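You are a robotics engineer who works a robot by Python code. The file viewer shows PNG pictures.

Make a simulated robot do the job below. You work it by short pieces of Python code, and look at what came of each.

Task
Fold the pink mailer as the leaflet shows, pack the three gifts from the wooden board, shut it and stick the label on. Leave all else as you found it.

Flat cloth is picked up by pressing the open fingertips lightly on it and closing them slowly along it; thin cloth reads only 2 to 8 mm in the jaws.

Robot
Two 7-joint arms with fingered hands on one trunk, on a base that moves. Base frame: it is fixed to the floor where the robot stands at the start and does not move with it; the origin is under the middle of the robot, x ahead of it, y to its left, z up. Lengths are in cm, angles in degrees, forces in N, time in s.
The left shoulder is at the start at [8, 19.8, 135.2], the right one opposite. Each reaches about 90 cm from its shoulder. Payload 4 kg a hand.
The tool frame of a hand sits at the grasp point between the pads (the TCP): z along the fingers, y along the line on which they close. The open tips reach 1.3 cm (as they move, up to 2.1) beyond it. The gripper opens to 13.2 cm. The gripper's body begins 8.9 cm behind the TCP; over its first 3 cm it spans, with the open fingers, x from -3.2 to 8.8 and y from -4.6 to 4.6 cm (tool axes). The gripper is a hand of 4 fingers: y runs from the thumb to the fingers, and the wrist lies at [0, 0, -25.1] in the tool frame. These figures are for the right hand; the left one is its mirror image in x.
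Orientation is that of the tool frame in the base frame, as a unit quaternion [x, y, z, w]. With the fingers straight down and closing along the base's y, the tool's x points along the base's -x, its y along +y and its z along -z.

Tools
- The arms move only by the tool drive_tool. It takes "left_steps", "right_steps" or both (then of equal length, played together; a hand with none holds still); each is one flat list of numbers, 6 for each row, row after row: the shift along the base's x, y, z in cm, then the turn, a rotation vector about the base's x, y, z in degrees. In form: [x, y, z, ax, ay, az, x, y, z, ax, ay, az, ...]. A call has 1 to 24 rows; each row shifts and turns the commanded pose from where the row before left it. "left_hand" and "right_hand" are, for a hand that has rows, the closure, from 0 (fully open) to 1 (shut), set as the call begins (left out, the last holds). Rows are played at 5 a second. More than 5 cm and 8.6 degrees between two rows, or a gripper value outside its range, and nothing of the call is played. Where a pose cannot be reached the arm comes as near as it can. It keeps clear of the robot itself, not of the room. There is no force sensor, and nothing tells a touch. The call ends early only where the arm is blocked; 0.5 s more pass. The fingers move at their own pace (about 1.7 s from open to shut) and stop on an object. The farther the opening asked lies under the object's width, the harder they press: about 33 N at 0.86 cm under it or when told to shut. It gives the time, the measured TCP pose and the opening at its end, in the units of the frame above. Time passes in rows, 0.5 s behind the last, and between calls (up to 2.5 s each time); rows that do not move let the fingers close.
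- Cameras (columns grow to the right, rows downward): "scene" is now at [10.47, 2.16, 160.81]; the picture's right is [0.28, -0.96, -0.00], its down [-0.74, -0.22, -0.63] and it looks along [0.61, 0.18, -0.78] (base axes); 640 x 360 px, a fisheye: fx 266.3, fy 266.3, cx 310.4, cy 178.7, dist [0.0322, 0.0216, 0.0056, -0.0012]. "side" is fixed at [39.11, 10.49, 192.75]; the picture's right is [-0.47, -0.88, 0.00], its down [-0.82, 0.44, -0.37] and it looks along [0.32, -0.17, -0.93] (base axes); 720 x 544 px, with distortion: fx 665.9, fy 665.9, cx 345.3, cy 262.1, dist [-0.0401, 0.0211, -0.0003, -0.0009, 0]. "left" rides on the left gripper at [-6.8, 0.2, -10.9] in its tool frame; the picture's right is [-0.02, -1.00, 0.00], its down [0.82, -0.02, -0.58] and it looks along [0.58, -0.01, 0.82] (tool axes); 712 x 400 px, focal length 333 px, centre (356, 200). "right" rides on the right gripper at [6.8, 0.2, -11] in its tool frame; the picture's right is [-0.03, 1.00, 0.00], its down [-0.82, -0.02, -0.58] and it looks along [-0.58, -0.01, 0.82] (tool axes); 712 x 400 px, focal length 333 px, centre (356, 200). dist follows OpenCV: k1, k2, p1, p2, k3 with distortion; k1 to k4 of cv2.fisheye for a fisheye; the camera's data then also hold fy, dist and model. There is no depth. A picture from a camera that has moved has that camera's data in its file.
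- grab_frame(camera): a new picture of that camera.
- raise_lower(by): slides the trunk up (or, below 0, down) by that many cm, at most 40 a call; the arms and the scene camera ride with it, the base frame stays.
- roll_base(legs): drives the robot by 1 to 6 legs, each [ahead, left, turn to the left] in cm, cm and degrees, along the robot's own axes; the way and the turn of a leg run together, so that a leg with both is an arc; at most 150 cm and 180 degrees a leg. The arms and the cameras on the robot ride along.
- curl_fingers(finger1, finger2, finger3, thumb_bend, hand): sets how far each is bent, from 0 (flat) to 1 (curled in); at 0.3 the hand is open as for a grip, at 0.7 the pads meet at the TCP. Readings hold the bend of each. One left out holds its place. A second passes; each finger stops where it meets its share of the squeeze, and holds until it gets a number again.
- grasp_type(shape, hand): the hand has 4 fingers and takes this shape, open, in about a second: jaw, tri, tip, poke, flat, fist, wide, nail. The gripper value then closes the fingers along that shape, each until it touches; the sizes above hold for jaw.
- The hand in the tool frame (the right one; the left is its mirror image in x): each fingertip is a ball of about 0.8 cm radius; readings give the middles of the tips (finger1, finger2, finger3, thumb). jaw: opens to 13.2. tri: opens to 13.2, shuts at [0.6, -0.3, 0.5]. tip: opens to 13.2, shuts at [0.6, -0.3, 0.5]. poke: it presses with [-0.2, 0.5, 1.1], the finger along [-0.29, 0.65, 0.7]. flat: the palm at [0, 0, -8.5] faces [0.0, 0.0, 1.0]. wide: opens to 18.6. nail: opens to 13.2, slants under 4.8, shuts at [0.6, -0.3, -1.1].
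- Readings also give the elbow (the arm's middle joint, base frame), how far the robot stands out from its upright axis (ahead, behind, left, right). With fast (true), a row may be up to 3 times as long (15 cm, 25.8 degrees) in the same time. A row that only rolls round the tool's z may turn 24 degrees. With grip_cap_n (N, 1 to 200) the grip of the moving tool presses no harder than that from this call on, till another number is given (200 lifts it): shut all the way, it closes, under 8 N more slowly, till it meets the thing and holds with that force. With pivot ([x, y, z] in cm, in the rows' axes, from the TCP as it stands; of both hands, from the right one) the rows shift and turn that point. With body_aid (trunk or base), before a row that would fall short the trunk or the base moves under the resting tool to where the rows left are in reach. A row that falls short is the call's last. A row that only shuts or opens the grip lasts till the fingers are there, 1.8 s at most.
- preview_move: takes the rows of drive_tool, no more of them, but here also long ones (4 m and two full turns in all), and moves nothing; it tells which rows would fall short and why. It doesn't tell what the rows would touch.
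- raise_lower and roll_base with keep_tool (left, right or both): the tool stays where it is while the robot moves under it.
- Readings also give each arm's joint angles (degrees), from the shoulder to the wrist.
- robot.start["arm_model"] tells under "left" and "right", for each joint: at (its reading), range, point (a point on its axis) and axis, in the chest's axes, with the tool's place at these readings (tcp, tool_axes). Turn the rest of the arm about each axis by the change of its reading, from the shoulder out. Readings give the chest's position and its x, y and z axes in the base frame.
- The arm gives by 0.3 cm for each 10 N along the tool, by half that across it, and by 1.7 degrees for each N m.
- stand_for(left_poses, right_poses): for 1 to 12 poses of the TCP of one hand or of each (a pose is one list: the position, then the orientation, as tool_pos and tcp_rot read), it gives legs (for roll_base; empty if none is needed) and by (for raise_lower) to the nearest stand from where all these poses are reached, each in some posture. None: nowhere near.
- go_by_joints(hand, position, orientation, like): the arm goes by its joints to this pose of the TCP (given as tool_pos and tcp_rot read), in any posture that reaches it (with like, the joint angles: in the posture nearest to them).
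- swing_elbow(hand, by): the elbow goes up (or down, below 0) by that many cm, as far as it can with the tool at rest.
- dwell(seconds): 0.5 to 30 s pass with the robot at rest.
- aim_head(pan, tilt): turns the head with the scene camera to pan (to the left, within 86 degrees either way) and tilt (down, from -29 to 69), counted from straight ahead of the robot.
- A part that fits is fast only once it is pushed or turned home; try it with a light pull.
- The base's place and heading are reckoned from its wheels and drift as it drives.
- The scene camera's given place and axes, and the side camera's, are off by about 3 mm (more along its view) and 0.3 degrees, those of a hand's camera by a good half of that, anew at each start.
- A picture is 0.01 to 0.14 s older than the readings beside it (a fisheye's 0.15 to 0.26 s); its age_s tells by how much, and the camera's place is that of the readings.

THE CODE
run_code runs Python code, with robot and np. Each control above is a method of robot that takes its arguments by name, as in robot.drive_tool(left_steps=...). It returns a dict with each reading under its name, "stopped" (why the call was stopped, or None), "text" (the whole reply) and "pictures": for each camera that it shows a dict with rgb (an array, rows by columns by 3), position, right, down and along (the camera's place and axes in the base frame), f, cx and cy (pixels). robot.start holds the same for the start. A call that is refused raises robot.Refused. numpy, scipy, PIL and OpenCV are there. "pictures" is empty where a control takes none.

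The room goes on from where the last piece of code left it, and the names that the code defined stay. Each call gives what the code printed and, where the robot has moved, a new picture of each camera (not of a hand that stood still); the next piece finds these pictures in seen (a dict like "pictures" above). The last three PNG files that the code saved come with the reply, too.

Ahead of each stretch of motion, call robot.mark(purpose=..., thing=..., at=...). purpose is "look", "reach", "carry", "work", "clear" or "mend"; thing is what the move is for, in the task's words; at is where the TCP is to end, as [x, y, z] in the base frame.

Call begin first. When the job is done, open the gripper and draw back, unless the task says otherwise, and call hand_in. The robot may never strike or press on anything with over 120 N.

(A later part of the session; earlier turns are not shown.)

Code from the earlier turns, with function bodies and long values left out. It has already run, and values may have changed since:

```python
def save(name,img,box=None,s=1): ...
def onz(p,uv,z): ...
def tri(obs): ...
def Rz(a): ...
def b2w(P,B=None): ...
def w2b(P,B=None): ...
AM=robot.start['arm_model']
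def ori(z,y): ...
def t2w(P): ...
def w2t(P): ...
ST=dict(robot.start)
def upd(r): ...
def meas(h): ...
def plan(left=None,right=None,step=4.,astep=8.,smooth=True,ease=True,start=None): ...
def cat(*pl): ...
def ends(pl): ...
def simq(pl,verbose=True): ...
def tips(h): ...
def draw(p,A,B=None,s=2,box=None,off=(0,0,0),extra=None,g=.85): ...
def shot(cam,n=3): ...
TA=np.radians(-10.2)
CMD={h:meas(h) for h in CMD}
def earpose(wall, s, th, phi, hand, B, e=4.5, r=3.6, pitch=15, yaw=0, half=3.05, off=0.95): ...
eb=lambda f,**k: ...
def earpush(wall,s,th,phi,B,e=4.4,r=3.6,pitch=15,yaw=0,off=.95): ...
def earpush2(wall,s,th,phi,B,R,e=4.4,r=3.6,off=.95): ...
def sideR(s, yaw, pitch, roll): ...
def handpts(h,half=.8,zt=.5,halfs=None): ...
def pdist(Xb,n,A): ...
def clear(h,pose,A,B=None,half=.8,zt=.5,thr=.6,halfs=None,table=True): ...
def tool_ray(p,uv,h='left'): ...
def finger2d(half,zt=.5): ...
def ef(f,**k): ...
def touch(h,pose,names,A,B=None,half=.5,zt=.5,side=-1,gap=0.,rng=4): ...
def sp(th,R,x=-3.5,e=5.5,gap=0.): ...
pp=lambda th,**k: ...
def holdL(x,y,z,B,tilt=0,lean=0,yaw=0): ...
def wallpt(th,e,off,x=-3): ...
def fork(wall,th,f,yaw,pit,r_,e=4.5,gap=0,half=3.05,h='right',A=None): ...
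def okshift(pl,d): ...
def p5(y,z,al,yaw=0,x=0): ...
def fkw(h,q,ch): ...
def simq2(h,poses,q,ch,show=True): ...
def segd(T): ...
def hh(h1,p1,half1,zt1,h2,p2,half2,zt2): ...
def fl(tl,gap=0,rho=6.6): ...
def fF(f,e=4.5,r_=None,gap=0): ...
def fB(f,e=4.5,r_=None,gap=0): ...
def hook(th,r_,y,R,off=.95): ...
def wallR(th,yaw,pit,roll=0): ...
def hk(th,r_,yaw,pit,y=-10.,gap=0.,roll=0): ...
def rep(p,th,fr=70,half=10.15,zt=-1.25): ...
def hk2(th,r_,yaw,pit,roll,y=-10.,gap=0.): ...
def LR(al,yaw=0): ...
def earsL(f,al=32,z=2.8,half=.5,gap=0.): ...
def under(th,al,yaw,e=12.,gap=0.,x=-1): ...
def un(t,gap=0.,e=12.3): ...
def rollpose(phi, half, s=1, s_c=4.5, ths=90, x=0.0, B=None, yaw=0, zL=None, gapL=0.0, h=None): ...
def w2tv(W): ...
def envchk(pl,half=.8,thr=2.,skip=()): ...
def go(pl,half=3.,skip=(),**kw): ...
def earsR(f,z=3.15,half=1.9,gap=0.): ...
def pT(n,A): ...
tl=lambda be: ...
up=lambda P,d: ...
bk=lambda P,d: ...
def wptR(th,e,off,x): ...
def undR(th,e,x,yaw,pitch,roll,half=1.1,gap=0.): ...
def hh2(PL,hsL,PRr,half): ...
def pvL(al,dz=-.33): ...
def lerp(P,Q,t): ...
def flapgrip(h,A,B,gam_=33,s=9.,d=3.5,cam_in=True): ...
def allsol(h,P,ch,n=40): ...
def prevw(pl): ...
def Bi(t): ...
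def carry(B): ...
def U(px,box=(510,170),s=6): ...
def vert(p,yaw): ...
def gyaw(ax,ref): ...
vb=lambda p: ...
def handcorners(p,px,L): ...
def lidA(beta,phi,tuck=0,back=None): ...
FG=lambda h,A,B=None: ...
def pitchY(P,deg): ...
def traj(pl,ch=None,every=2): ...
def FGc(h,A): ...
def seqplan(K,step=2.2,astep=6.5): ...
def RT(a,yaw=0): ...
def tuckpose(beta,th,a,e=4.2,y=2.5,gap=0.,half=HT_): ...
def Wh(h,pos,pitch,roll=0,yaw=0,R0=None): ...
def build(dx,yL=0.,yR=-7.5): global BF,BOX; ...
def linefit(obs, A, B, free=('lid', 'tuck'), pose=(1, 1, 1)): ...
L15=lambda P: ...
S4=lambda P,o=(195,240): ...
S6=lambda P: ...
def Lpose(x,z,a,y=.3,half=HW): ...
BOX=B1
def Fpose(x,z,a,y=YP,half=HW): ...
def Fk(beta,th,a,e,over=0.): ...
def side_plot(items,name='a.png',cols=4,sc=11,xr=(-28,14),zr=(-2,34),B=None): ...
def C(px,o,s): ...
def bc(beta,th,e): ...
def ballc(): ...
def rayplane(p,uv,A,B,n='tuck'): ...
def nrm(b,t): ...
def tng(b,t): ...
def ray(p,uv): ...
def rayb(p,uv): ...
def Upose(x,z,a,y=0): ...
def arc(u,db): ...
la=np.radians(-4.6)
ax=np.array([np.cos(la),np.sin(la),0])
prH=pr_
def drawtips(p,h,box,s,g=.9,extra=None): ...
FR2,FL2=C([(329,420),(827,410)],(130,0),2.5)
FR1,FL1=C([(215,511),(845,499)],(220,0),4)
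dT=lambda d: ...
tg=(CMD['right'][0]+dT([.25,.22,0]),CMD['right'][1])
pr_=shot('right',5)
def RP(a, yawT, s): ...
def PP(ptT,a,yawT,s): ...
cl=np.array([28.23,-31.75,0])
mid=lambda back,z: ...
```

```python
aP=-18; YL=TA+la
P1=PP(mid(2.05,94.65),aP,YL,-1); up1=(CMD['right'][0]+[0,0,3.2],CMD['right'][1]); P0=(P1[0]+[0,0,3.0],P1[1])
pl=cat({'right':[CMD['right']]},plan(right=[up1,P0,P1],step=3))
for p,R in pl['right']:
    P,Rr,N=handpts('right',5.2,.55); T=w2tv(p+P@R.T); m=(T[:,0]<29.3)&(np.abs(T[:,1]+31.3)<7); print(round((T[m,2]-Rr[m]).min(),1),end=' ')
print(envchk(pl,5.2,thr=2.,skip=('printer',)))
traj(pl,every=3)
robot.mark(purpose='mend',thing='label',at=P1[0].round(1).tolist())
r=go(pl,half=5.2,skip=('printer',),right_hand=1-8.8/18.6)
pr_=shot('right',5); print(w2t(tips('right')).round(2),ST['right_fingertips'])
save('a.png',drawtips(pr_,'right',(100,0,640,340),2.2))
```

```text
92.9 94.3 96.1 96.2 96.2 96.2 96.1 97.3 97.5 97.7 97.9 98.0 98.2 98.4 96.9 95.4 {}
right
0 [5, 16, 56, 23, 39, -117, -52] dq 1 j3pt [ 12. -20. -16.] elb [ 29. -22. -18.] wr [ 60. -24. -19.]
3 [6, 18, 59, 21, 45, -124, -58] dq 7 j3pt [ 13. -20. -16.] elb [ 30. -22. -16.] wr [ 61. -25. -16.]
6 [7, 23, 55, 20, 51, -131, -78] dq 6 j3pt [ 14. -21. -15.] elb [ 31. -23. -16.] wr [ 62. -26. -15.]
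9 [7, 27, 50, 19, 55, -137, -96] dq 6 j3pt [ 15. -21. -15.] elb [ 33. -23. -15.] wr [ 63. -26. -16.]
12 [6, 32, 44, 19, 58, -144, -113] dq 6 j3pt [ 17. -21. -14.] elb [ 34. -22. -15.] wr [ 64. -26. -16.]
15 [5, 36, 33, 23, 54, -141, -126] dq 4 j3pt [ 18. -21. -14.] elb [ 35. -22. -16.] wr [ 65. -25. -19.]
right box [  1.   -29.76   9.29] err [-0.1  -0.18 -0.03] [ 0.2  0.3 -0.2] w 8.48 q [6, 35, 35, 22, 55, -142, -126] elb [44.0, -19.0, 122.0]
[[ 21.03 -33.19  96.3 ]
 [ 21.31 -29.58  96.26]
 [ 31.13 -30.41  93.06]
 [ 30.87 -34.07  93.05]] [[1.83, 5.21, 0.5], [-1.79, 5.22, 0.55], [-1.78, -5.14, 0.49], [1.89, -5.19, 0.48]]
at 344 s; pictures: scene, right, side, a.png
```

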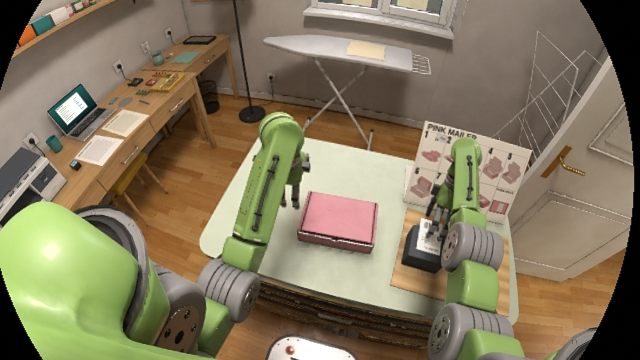

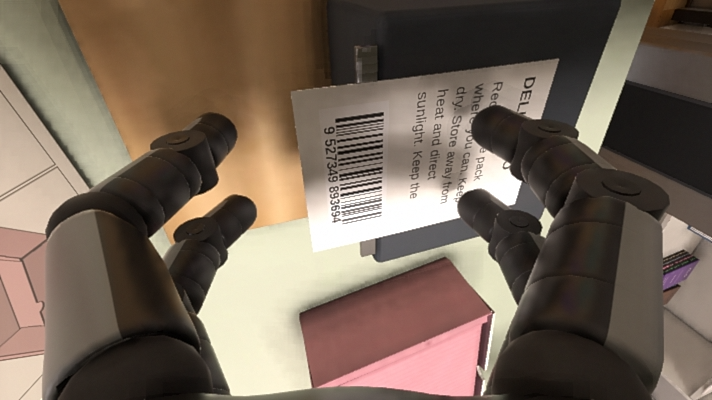

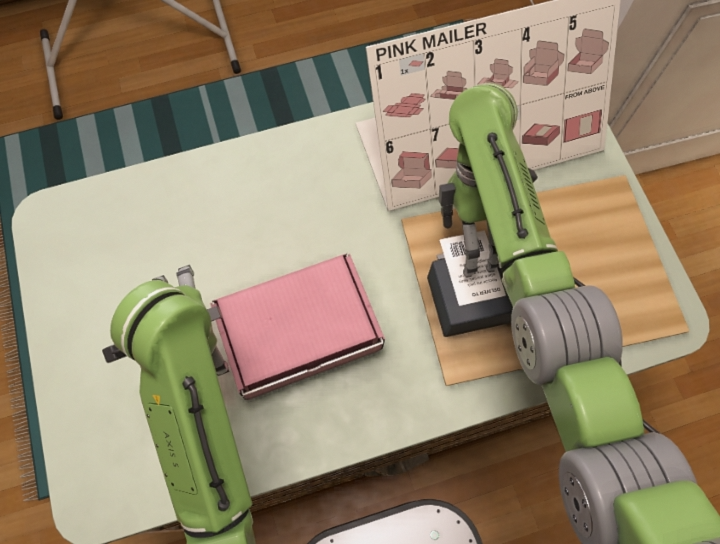

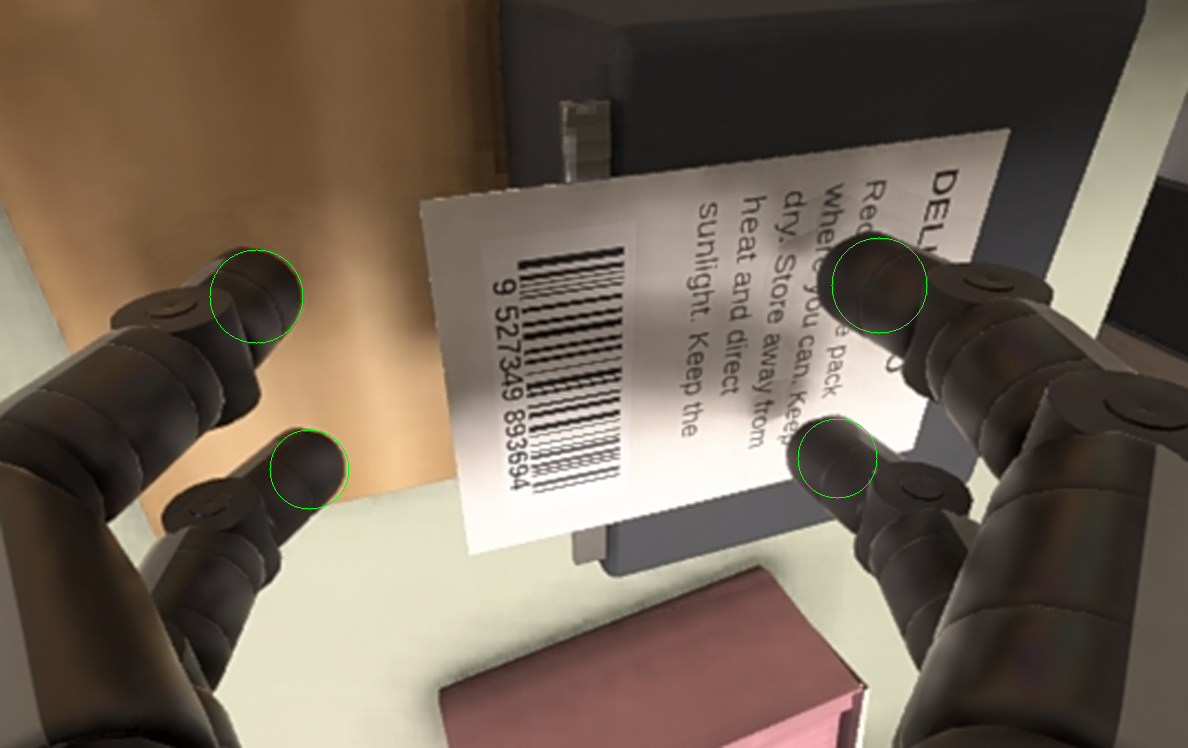

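```python
ps_=shot('side',5)
for k,q in(('FR',(420,200)),('FL',(470,553)),('NR',(1010,128)),('barR',(560,101)),('barL',(574,564))):
    print(k,[w2t(onz(pr_,C(q,(100,0),2.2),z)[0]).round(2).tolist() for z in(93.9,94.2)])
save('a.png',draw(ps_,None,BOX,7,box=(415,210,545,335),g=.9))
```

```text
FR [[27.93, -35.34, 93.9], [27.96, -35.44, 94.2]]
FL [[28.54, -27.78, 93.9], [28.55, -28.06, 94.2]]
NR [[16.51, -34.38, 93.9], [16.84, -34.5, 94.2]]
barR [[25.5, -36.38, 93.9], [25.59, -36.44, 94.2]]
barL [[26.29, -26.46, 93.9], [26.36, -26.78, 94.2]]
at 344 s; pictures: a.png
```

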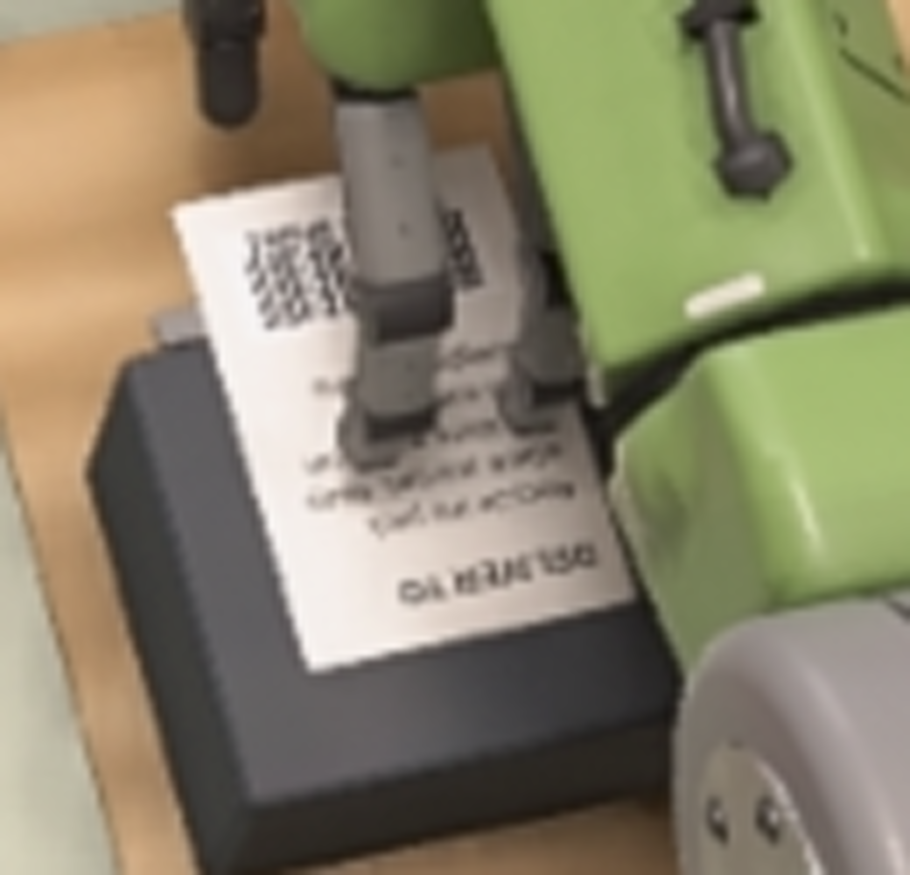

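```python
cl=np.array([28.23,-31.6,0])
def FB(u,z,half,dv=.1): # far ball at (u,z) along the label's axis
    m=np.array([u,z])+half*np.array([-np.cos(np.radians(18)),np.sin(np.radians(18))]); return PP(mid(28.23-m[0],m[1])+[0,dv,0],aP,YL,-1)
h3=3.3
W=[FB(28.9,93.1,h3),FB(28.15,93.1,h3),FB(28.05,93.8,h3),FB(27.75,94.45,h3)]
pl={'right':W}
robot.mark(purpose='reach',thing='label',at=W[-1][0].round(1).tolist())
r=go(pl,half=h3,skip=('printer',),right_hand=1-(2*h3-1.6)/18.6,grip_cap_n=12)
pr_=shot('right',5); print(w2t(tips('right')).round(2),ST['right_fingertips'])
save('a.png',drawtips(pr_,'right',(200,20,600,290),2.8))
```

```text
right box [ -0.46 -29.3   10.08] err [-0.03 -0.22 -0.06] [ 0.1  0.2 -0.3] w 4.97 q [6, 28, 44, 22, 58, -146, -122] elb [42.0, -19.0, 122.0]
[[ 21.54 -33.    96.48]
 [ 21.67 -29.38  96.53]
 [ 27.77 -29.9   94.38]
 [ 27.52 -33.53  94.42]] [[1.82, 3.11, 0.44], [-1.8, 3.3, 0.46], [-1.8, -3.19, 0.58], [1.84, -3.23, 0.52]]
at 345 s; pictures: scene, right, side, a.png
```

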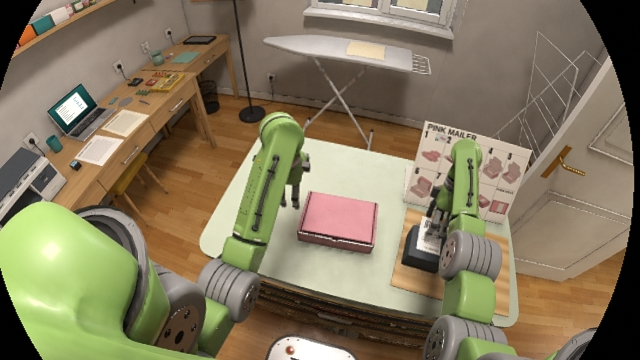

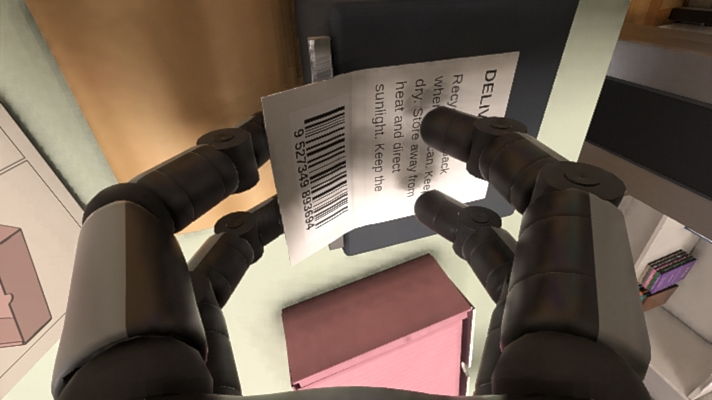

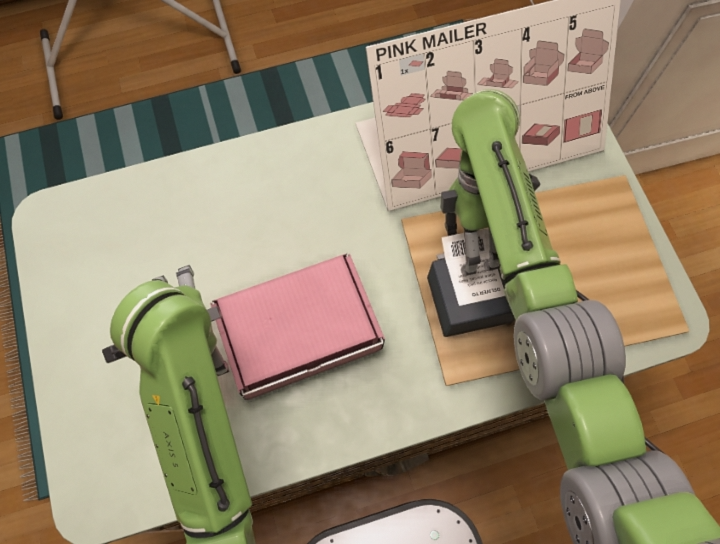

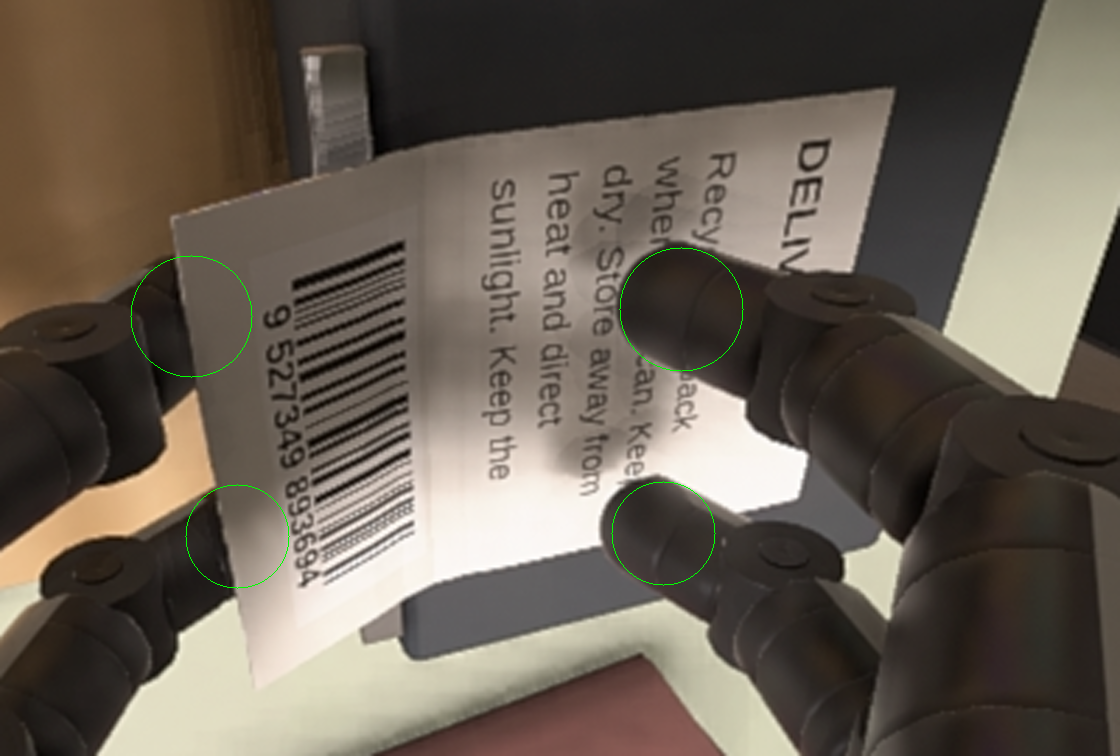

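```python
for k,q in(('hR',(425,147)),('hL',(432,583)),('NR',(895,88))): print(k,w2t(onz(pr_,C(q,(200,20),2.8),93.95)[0]).round(2))
def onv(p,uv,off):  # plane along the label at lateral offset
    nv=Rz(YL)@[0,1,0]; o=t2w(cl)+off*nv; d=ray(p,uv)[0]; return w2t(p['position']+d*((o-p['position'])@nv)/(d@nv))
for q in[(172,217),(310,178),(425,147)]: print(onv(pr_,C(q,(200,20),2.8),-3.82).round(2))
for q in[(257,688),(360,628),(432,583)]: print(onv(pr_,C(q,(200,20),2.8),3.82).round(2))
```

```text
hR [ 24.   -34.9   93.95]
hL [ 24.76 -27.44  93.95]
NR [ 16.56 -34.36  93.95]
[ 27.43 -35.37  96.14]
[ 25.8  -35.24  95.36]
[ 24.2  -35.11  94.64]
[ 28.12 -27.76  95.48]
[ 26.26 -27.61  94.7 ]
[ 24.77 -27.49  94.01]
at 345 s; pictures: none, as the robot has not moved
```

```python
PG=PP(mid(28.23-25.15,96.25)+[0,.15,0],aP,YL,-1)
robot.mark(purpose='reach',thing='label',at=PG[0].round(1).tolist())
r=go({'right':[PG]*4},half=1,skip=('printer',),right_hand=1.,grip_cap_n=14)
pr_=shot('right',5); print(w2t(tips('right')).round(2),ST['right_fingertips'])
save('a.png',drawtips(pr_,'right',(200,20,600,290),2.8))
```

```text
right box [ 2.000e-02 -2.903e+01  1.093e+01] err [-0.09  0.08  0.01] [ 0.1  0.2 -0.3] w 1.82 q [5, 30, 44, 20, 59, -146, -122] elb [43.0, -19.0, 122.0]
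[[ 23.16 -32.8   96.85]
 [ 23.47 -29.17  96.83]
 [ 26.76 -29.44  95.77]
 [ 26.53 -33.1   95.77]] [[1.82, 1.85, 0.53], [-1.82, 1.84, 0.55], [-1.83, -1.62, 0.53], [1.84, -1.7, 0.5]]
at 347 s; pictures: scene, right, side, a.png
```

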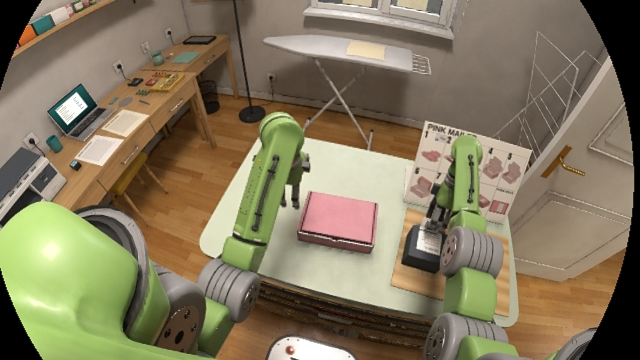

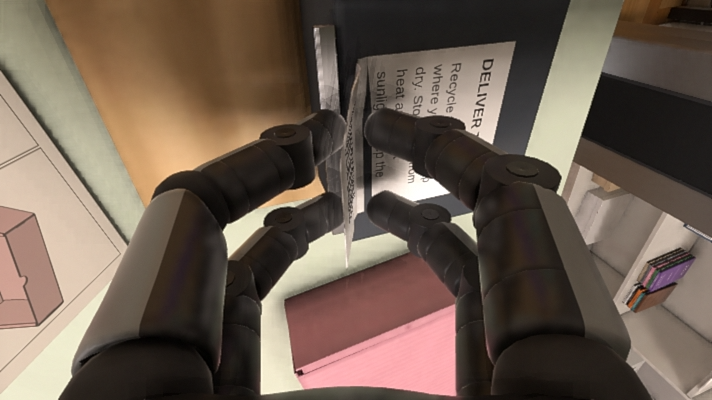

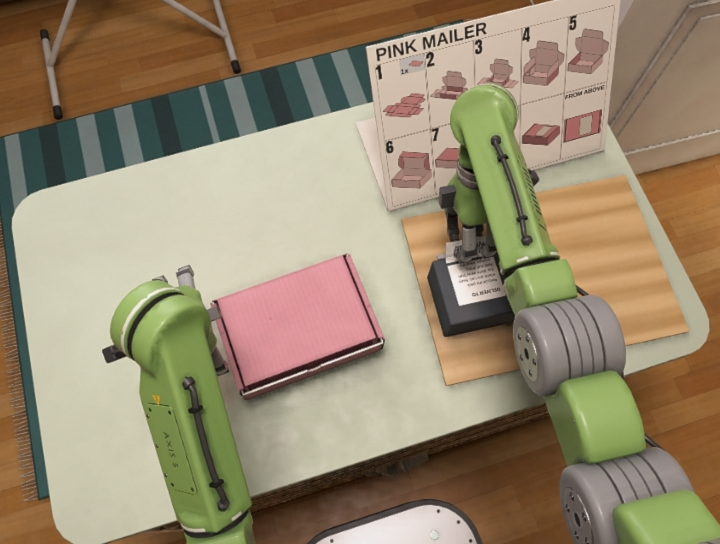

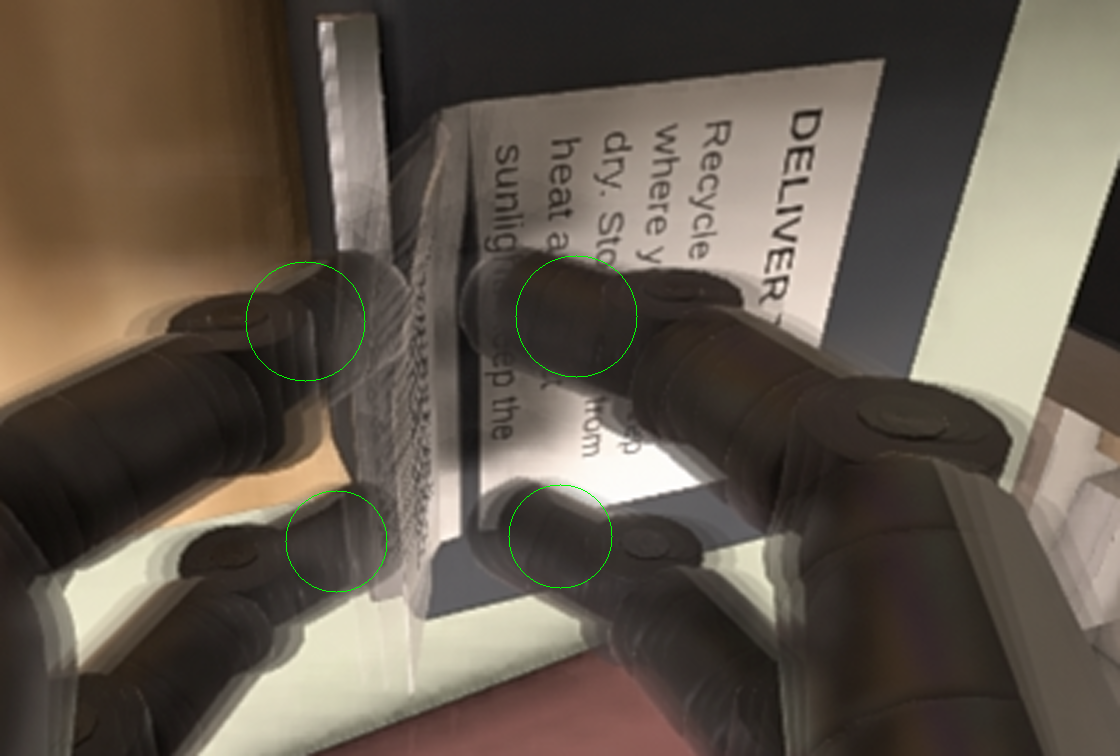

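```python
r=upd(robot.grab_frame(camera='right')); print(r['text'][:600])
pr_=shot('right',4); print(ST['right_width'],ST['right_fingertips'])
save('a.png',drawtips(pr_,'right',(240,20,560,290),3.2))
```

```text
taken
1.82 [[1.82, 1.85, 0.53], [-1.82, 1.84, 0.55], [-1.83, -1.62, 0.53], [1.84, -1.7, 0.5]]
at 347 s; pictures: a.png
```

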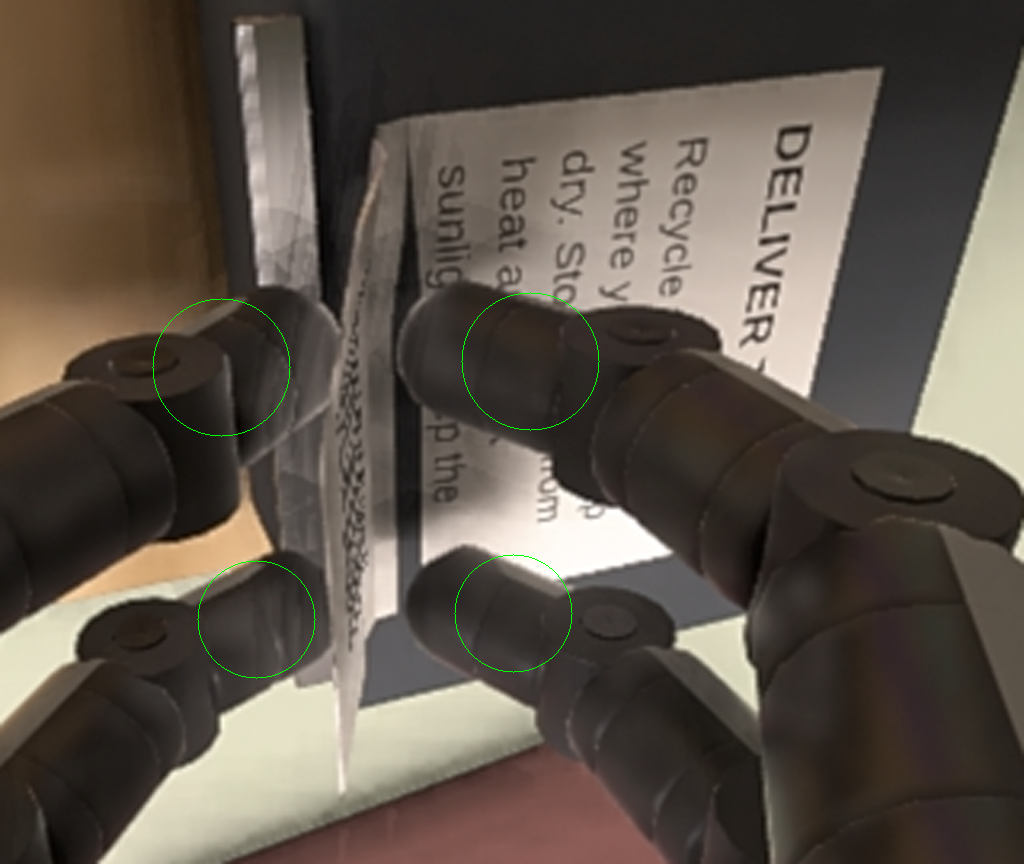

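```python
robot.mark(purpose='reach',thing='label',at=PG[0].round(1).tolist())
r=upd(robot.dwell(seconds=.6)); print(ST['right_width'],ST['right_fingertips'])
pr_=shot('right',4)
save('a.png',drawtips(pr_,'right',(240,20,560,290),3.2))
```

```text
0.0 [[1.78, 0.72, 0.49], [-1.78, 0.6, 0.49], [-1.73, -0.52, 0.5], [1.91, -0.55, 0.48]]
at 348 s; pictures: scene, right, side, a.png
```

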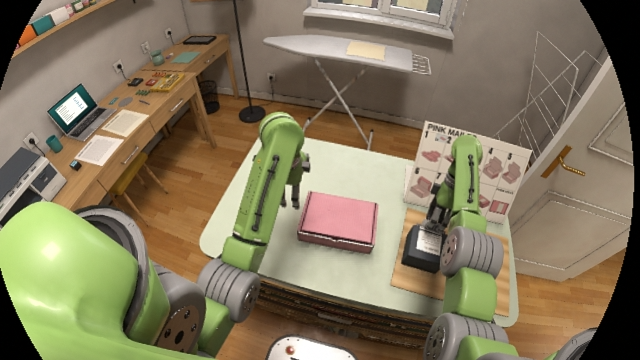

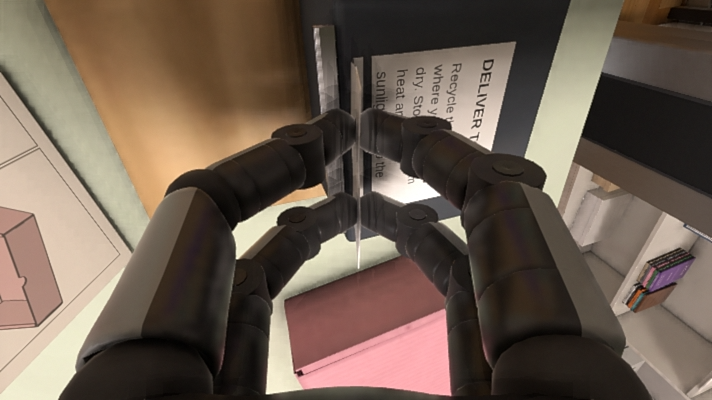

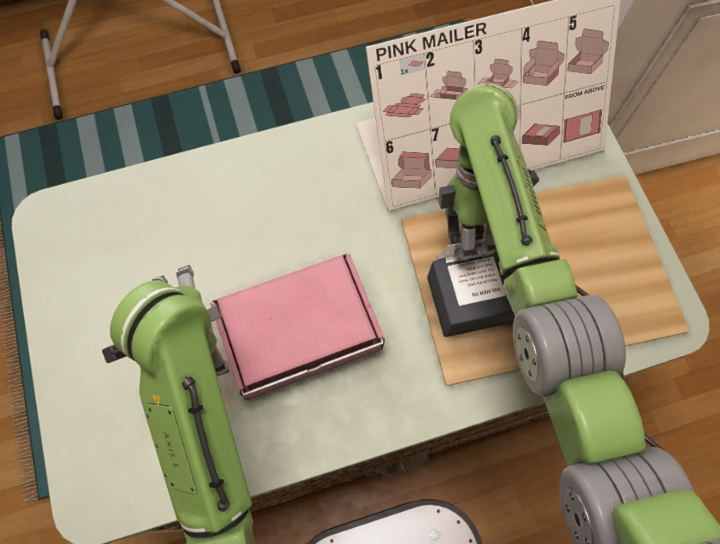

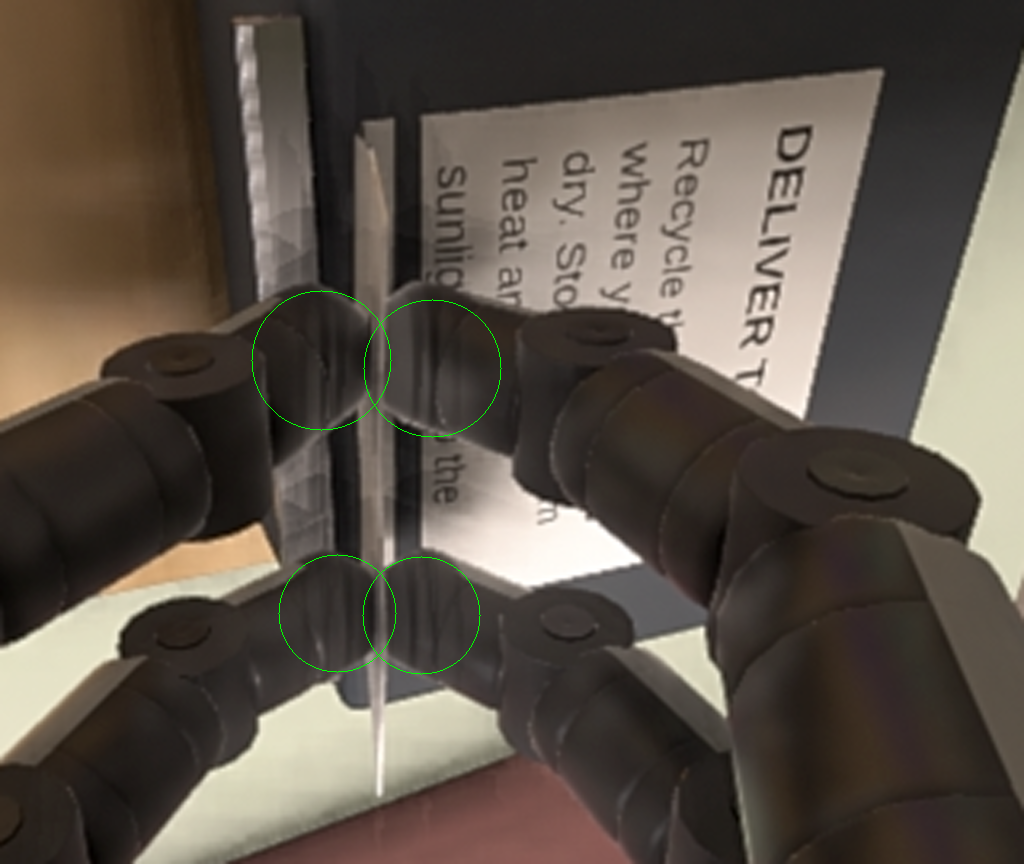

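```python
def toolpt(p,uv,x):
    P,R=meas('right'); o=(p['position']-P)@R; d=ray(p,uv)[0]@R; return o+d*(x-o[0])/d[0]
print(toolpt(pr_,C((373,150),(240,20),3.2),3.82).round(2),toolpt(pr_,C((380,795),(240,20),3.2),-3.82).round(2))
axw=Rz(YL)@[1,0,0]
def peel(s): return (PG[0]-axw*.66*s+[0,0,.95*s+.2],PG[1])
robot.mark(purpose='work',thing='label',at=peel(3.)[0].round(1).tolist())
r=go(plan(right=[peel(3.)],step=.9),half=1,skip=('printer',))
pr_=shot('right',3); ps_=shot('side',4); print(ST['right_fingertips'])
save('a.png',drawtips(pr_,'right',(240,0,560,290),3.2)); save('b.png',draw(ps_,None,BOX,7,box=(415,210,545,335),g=.9))
```

```text
[3.82 0.08 2.01] [-3.82  0.   -0.82]
right box [ -1.79 -28.8   13.9 ] err [ 0.05 -0.01 -0.07] [ 0.1  0.  -0.3] w 0.0 q [5, 22, 60, 15, 65, -153, -116] elb [41.0, -19.0, 124.0]
[[1.82, 0.57, 0.51], [-1.81, 0.56, 0.33], [-1.76, -0.41, 0.37], [1.88, -0.4, 0.41]]
at 349 s; pictures: scene, right, side, a.png, b.png
```

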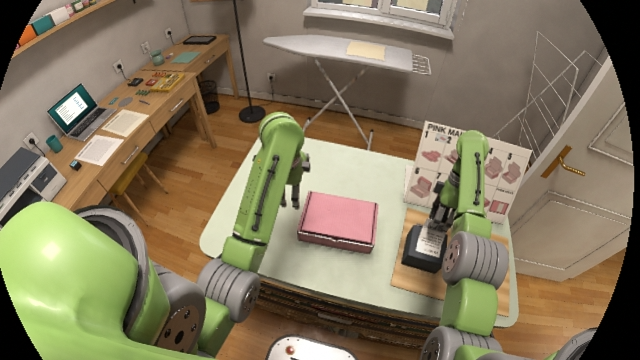

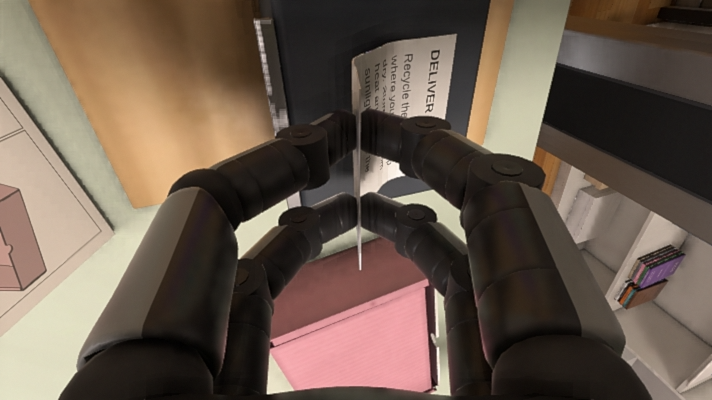

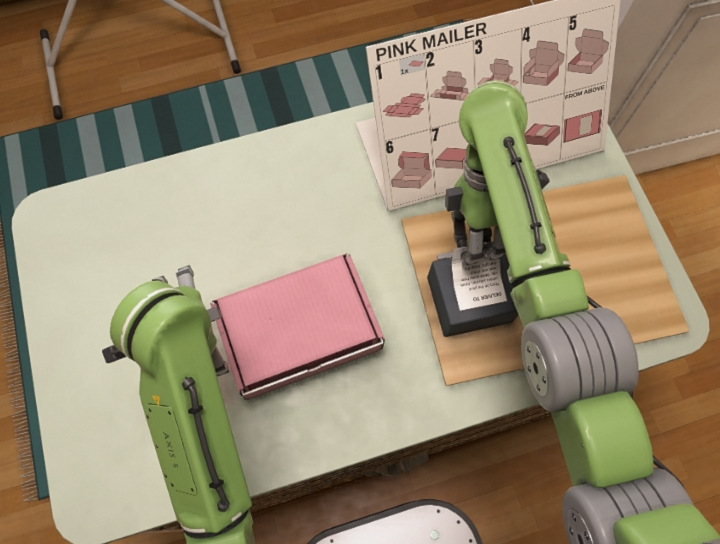

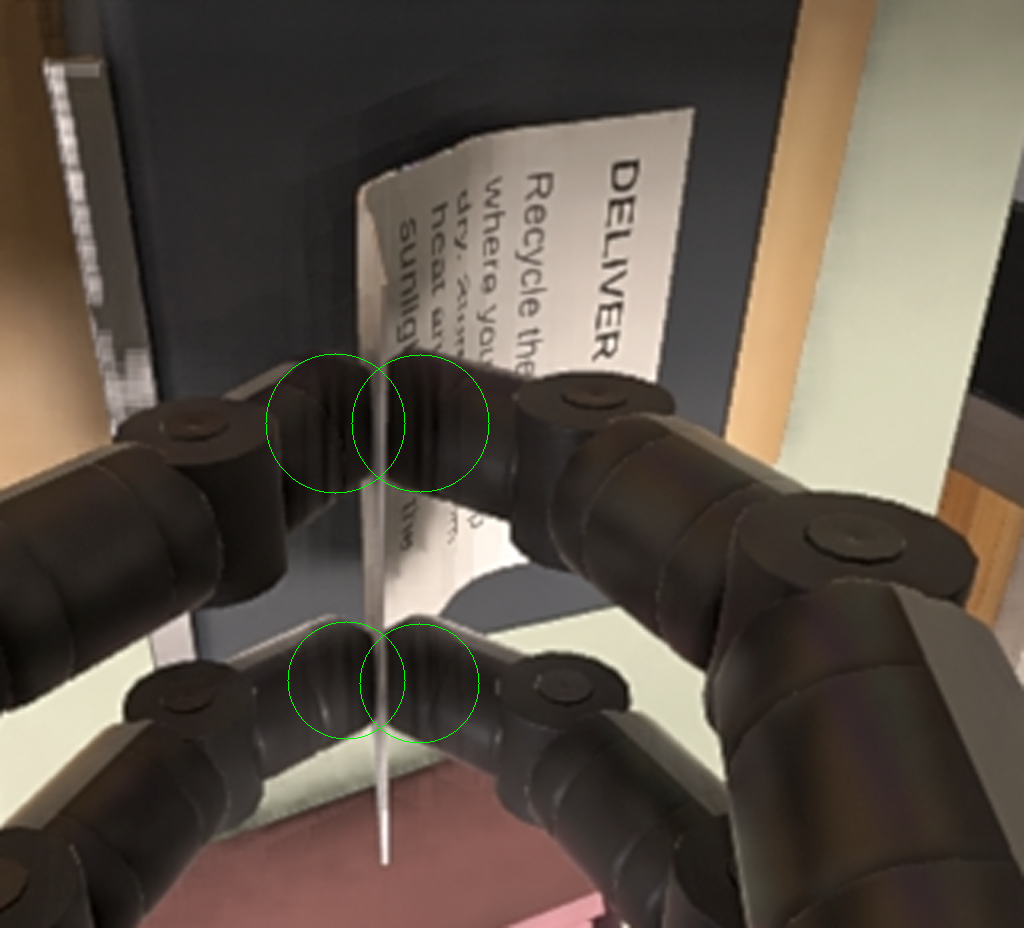

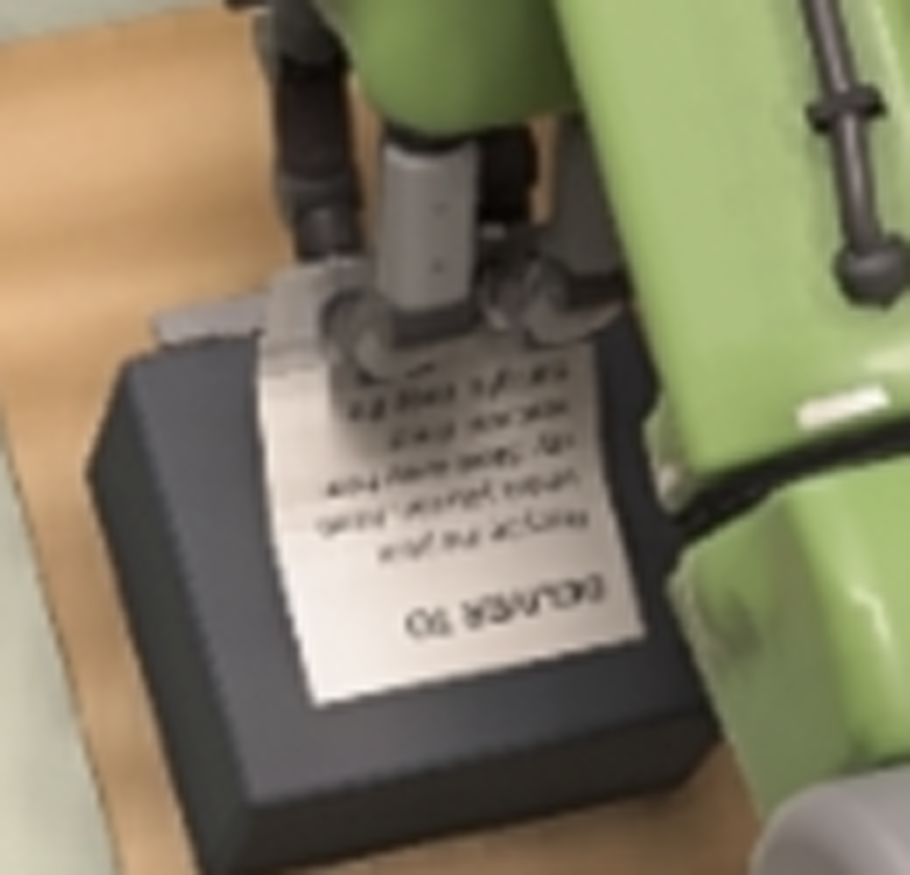

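```python
ps0=shot('side',6)
# lid corners from the side camera
lid=[w2b(onz(ps0,q,85.85+7.05)[0]) for q in C([(112,256),(741,30),(905,436),(250,682)],(195,250),5)]; lid=np.array(lid); print(lid.round(2),lid.mean(0).round(2))
yw=np.mean([np.arctan2(*(lid[0]-lid[3])[1::-1]),np.arctan2(*(lid[1]-lid[2])[1::-1]),np.arctan2(*(lid[0]-lid[1])[1::-1])-np.pi/2,np.arctan2(*(lid[3]-lid[2])[1::-1])-np.pi/2]); print(np.degrees(yw))
BL=(b2w([lid.mean(0)[0]-.27,lid.mean(0)[1],0]),BOX[1]+yw)
def PB(x,z,a,y=-2.2): R=RP(a,BL[1],-1); return (b2w([x,y,z],BL)-R@[0,0,.5],R)
p0=CMD['right'][0]
W=[(p0+[0,0,3.5]-axw*1.2,RP(-15,YL,-1)),(p0+[0,0,7.3]-axw*2.0,RP(-10,YL,-1)),PB(-2.5,20.6,-8,y=-15),PB(-2.5,19.5,-8)]
pl=plan(right=W,step=2.8); print(prevw(pl)[:200]); traj(pl,every=3); print([hh('left',CMD['left'],6.7,.5,'right',b,1,.5)[2] for b in pl['right'][-4:]])
```

```text
[[  7.67  10.22   7.05]
 [  7.24 -11.16   7.05]
 [ -7.28 -10.72   7.05]
 [ -6.8   10.63   7.05]] [ 0.21 -0.26  7.05]
-1.4436719576851644
every row is in reach
right fingertips at the last pose, as now bent (base frame): [[64.1, 0.1, 105.4], [64.5, 3.6, 105.5], [65.6, 3.5, 105.4], [65.1, -0.1, 105.4]]
right
0 [5, 19, 65, 14, 66, -155, -115] dq 5 j3pt [ 13. -20. -16.] elb [ 30. -22. -14.] wr [ 61. -24. -13.]
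3 [3, 6, 88, 13, 70, -160, -110] dq 4 j3pt [ 10. -20. -17.] elb [ 26. -21. -12.] wr [ 56. -23.  -6.]
6 [-6, 5, 88, 14, 69, -157, -107] dq 3 j3pt [  9. -20. -17.] elb [ 26. -18. -12.] wr [ 56. -14.  -6.]
9 [-16, 9, 85, 14, 67, -154, -102] dq 3 j3pt [ 10. -19. -17.] elb [ 26. -15. -12.] wr [55. -6. -7.]
12 [-24, 15, 77, 13, 64, -149, -98] dq 3 j3pt [ 12. -18. -16.] elb [ 27. -11. -12.] wr [55.  1. -7.]
13 [-25, 17, 75, 13, 63, -148, -97] dq 2 j3pt [ 12. -18. -16.] elb [ 27. -11. -12.] wr [55.  3. -7.]
[11.2, 8.8, 6.4, 5.2]
at 349 s; pictures: scene, side
```

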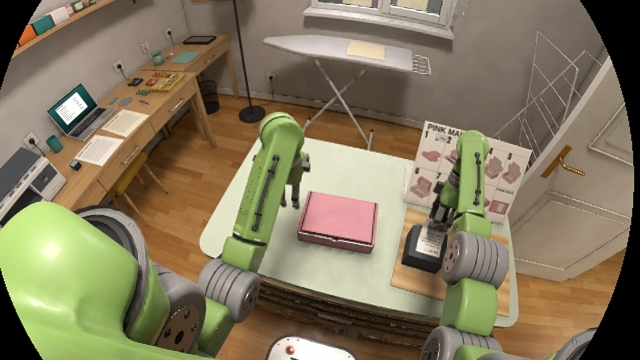

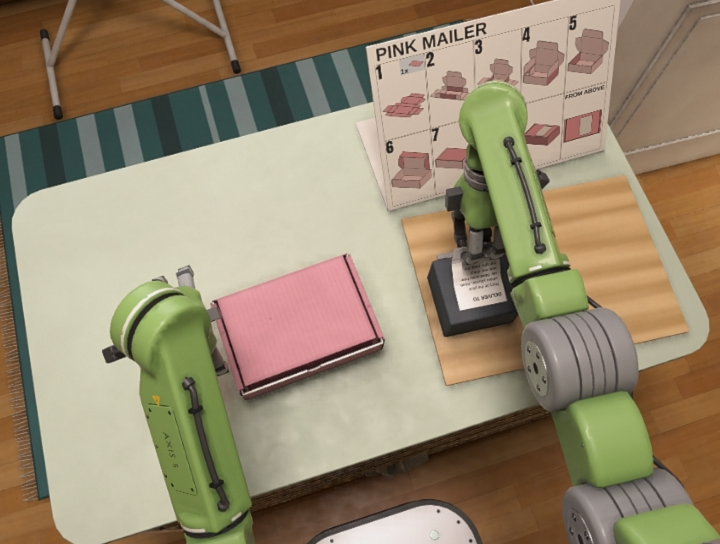

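```python
W=[(p0+[0,0,3.5]-axw*1.0,RP(-13,YL,-1)),(p0+[0,0,7.3]-axw*1.5,RP(-7,YL,-1)),PB(-2.5,20.6,-7,y=-15),PB(-2.5,19.5,-8)]
pl=plan(right=W,step=2.8)
robot.mark(purpose='carry',thing='label',at=W[-1][0].round(1).tolist())
r=go(pl,half=1,skip=('printer',))
pr_=shot('right',3); ps_=shot('side',4); pl_=shot('left',3); pc_=shot('scene',4); print(ST['right_fingertips'])
save('a.png',draw(pr_,None,BOX,1.6)); save('b.png',draw(pl_,None,BOX,1.6)); save('c.png',draw(pc_,None,BOX,7,box=(280,160,400,270)))
```

```text
right box [-2.48 -2.61 20.02] err [ 0.07 -0.21  0.02] [0.3 0.2 0.2] w 0.0 q [-25, 16, 77, 11, 62, -146, -99] elb [39.0, -7.0, 127.0]
[[1.82, 0.57, 0.51], [-1.81, 0.56, 0.33], [-1.76, -0.41, 0.37], [1.88, -0.4, 0.41]]
at 353 s; pictures: scene, right, side, a.png, b.png, c.png
```

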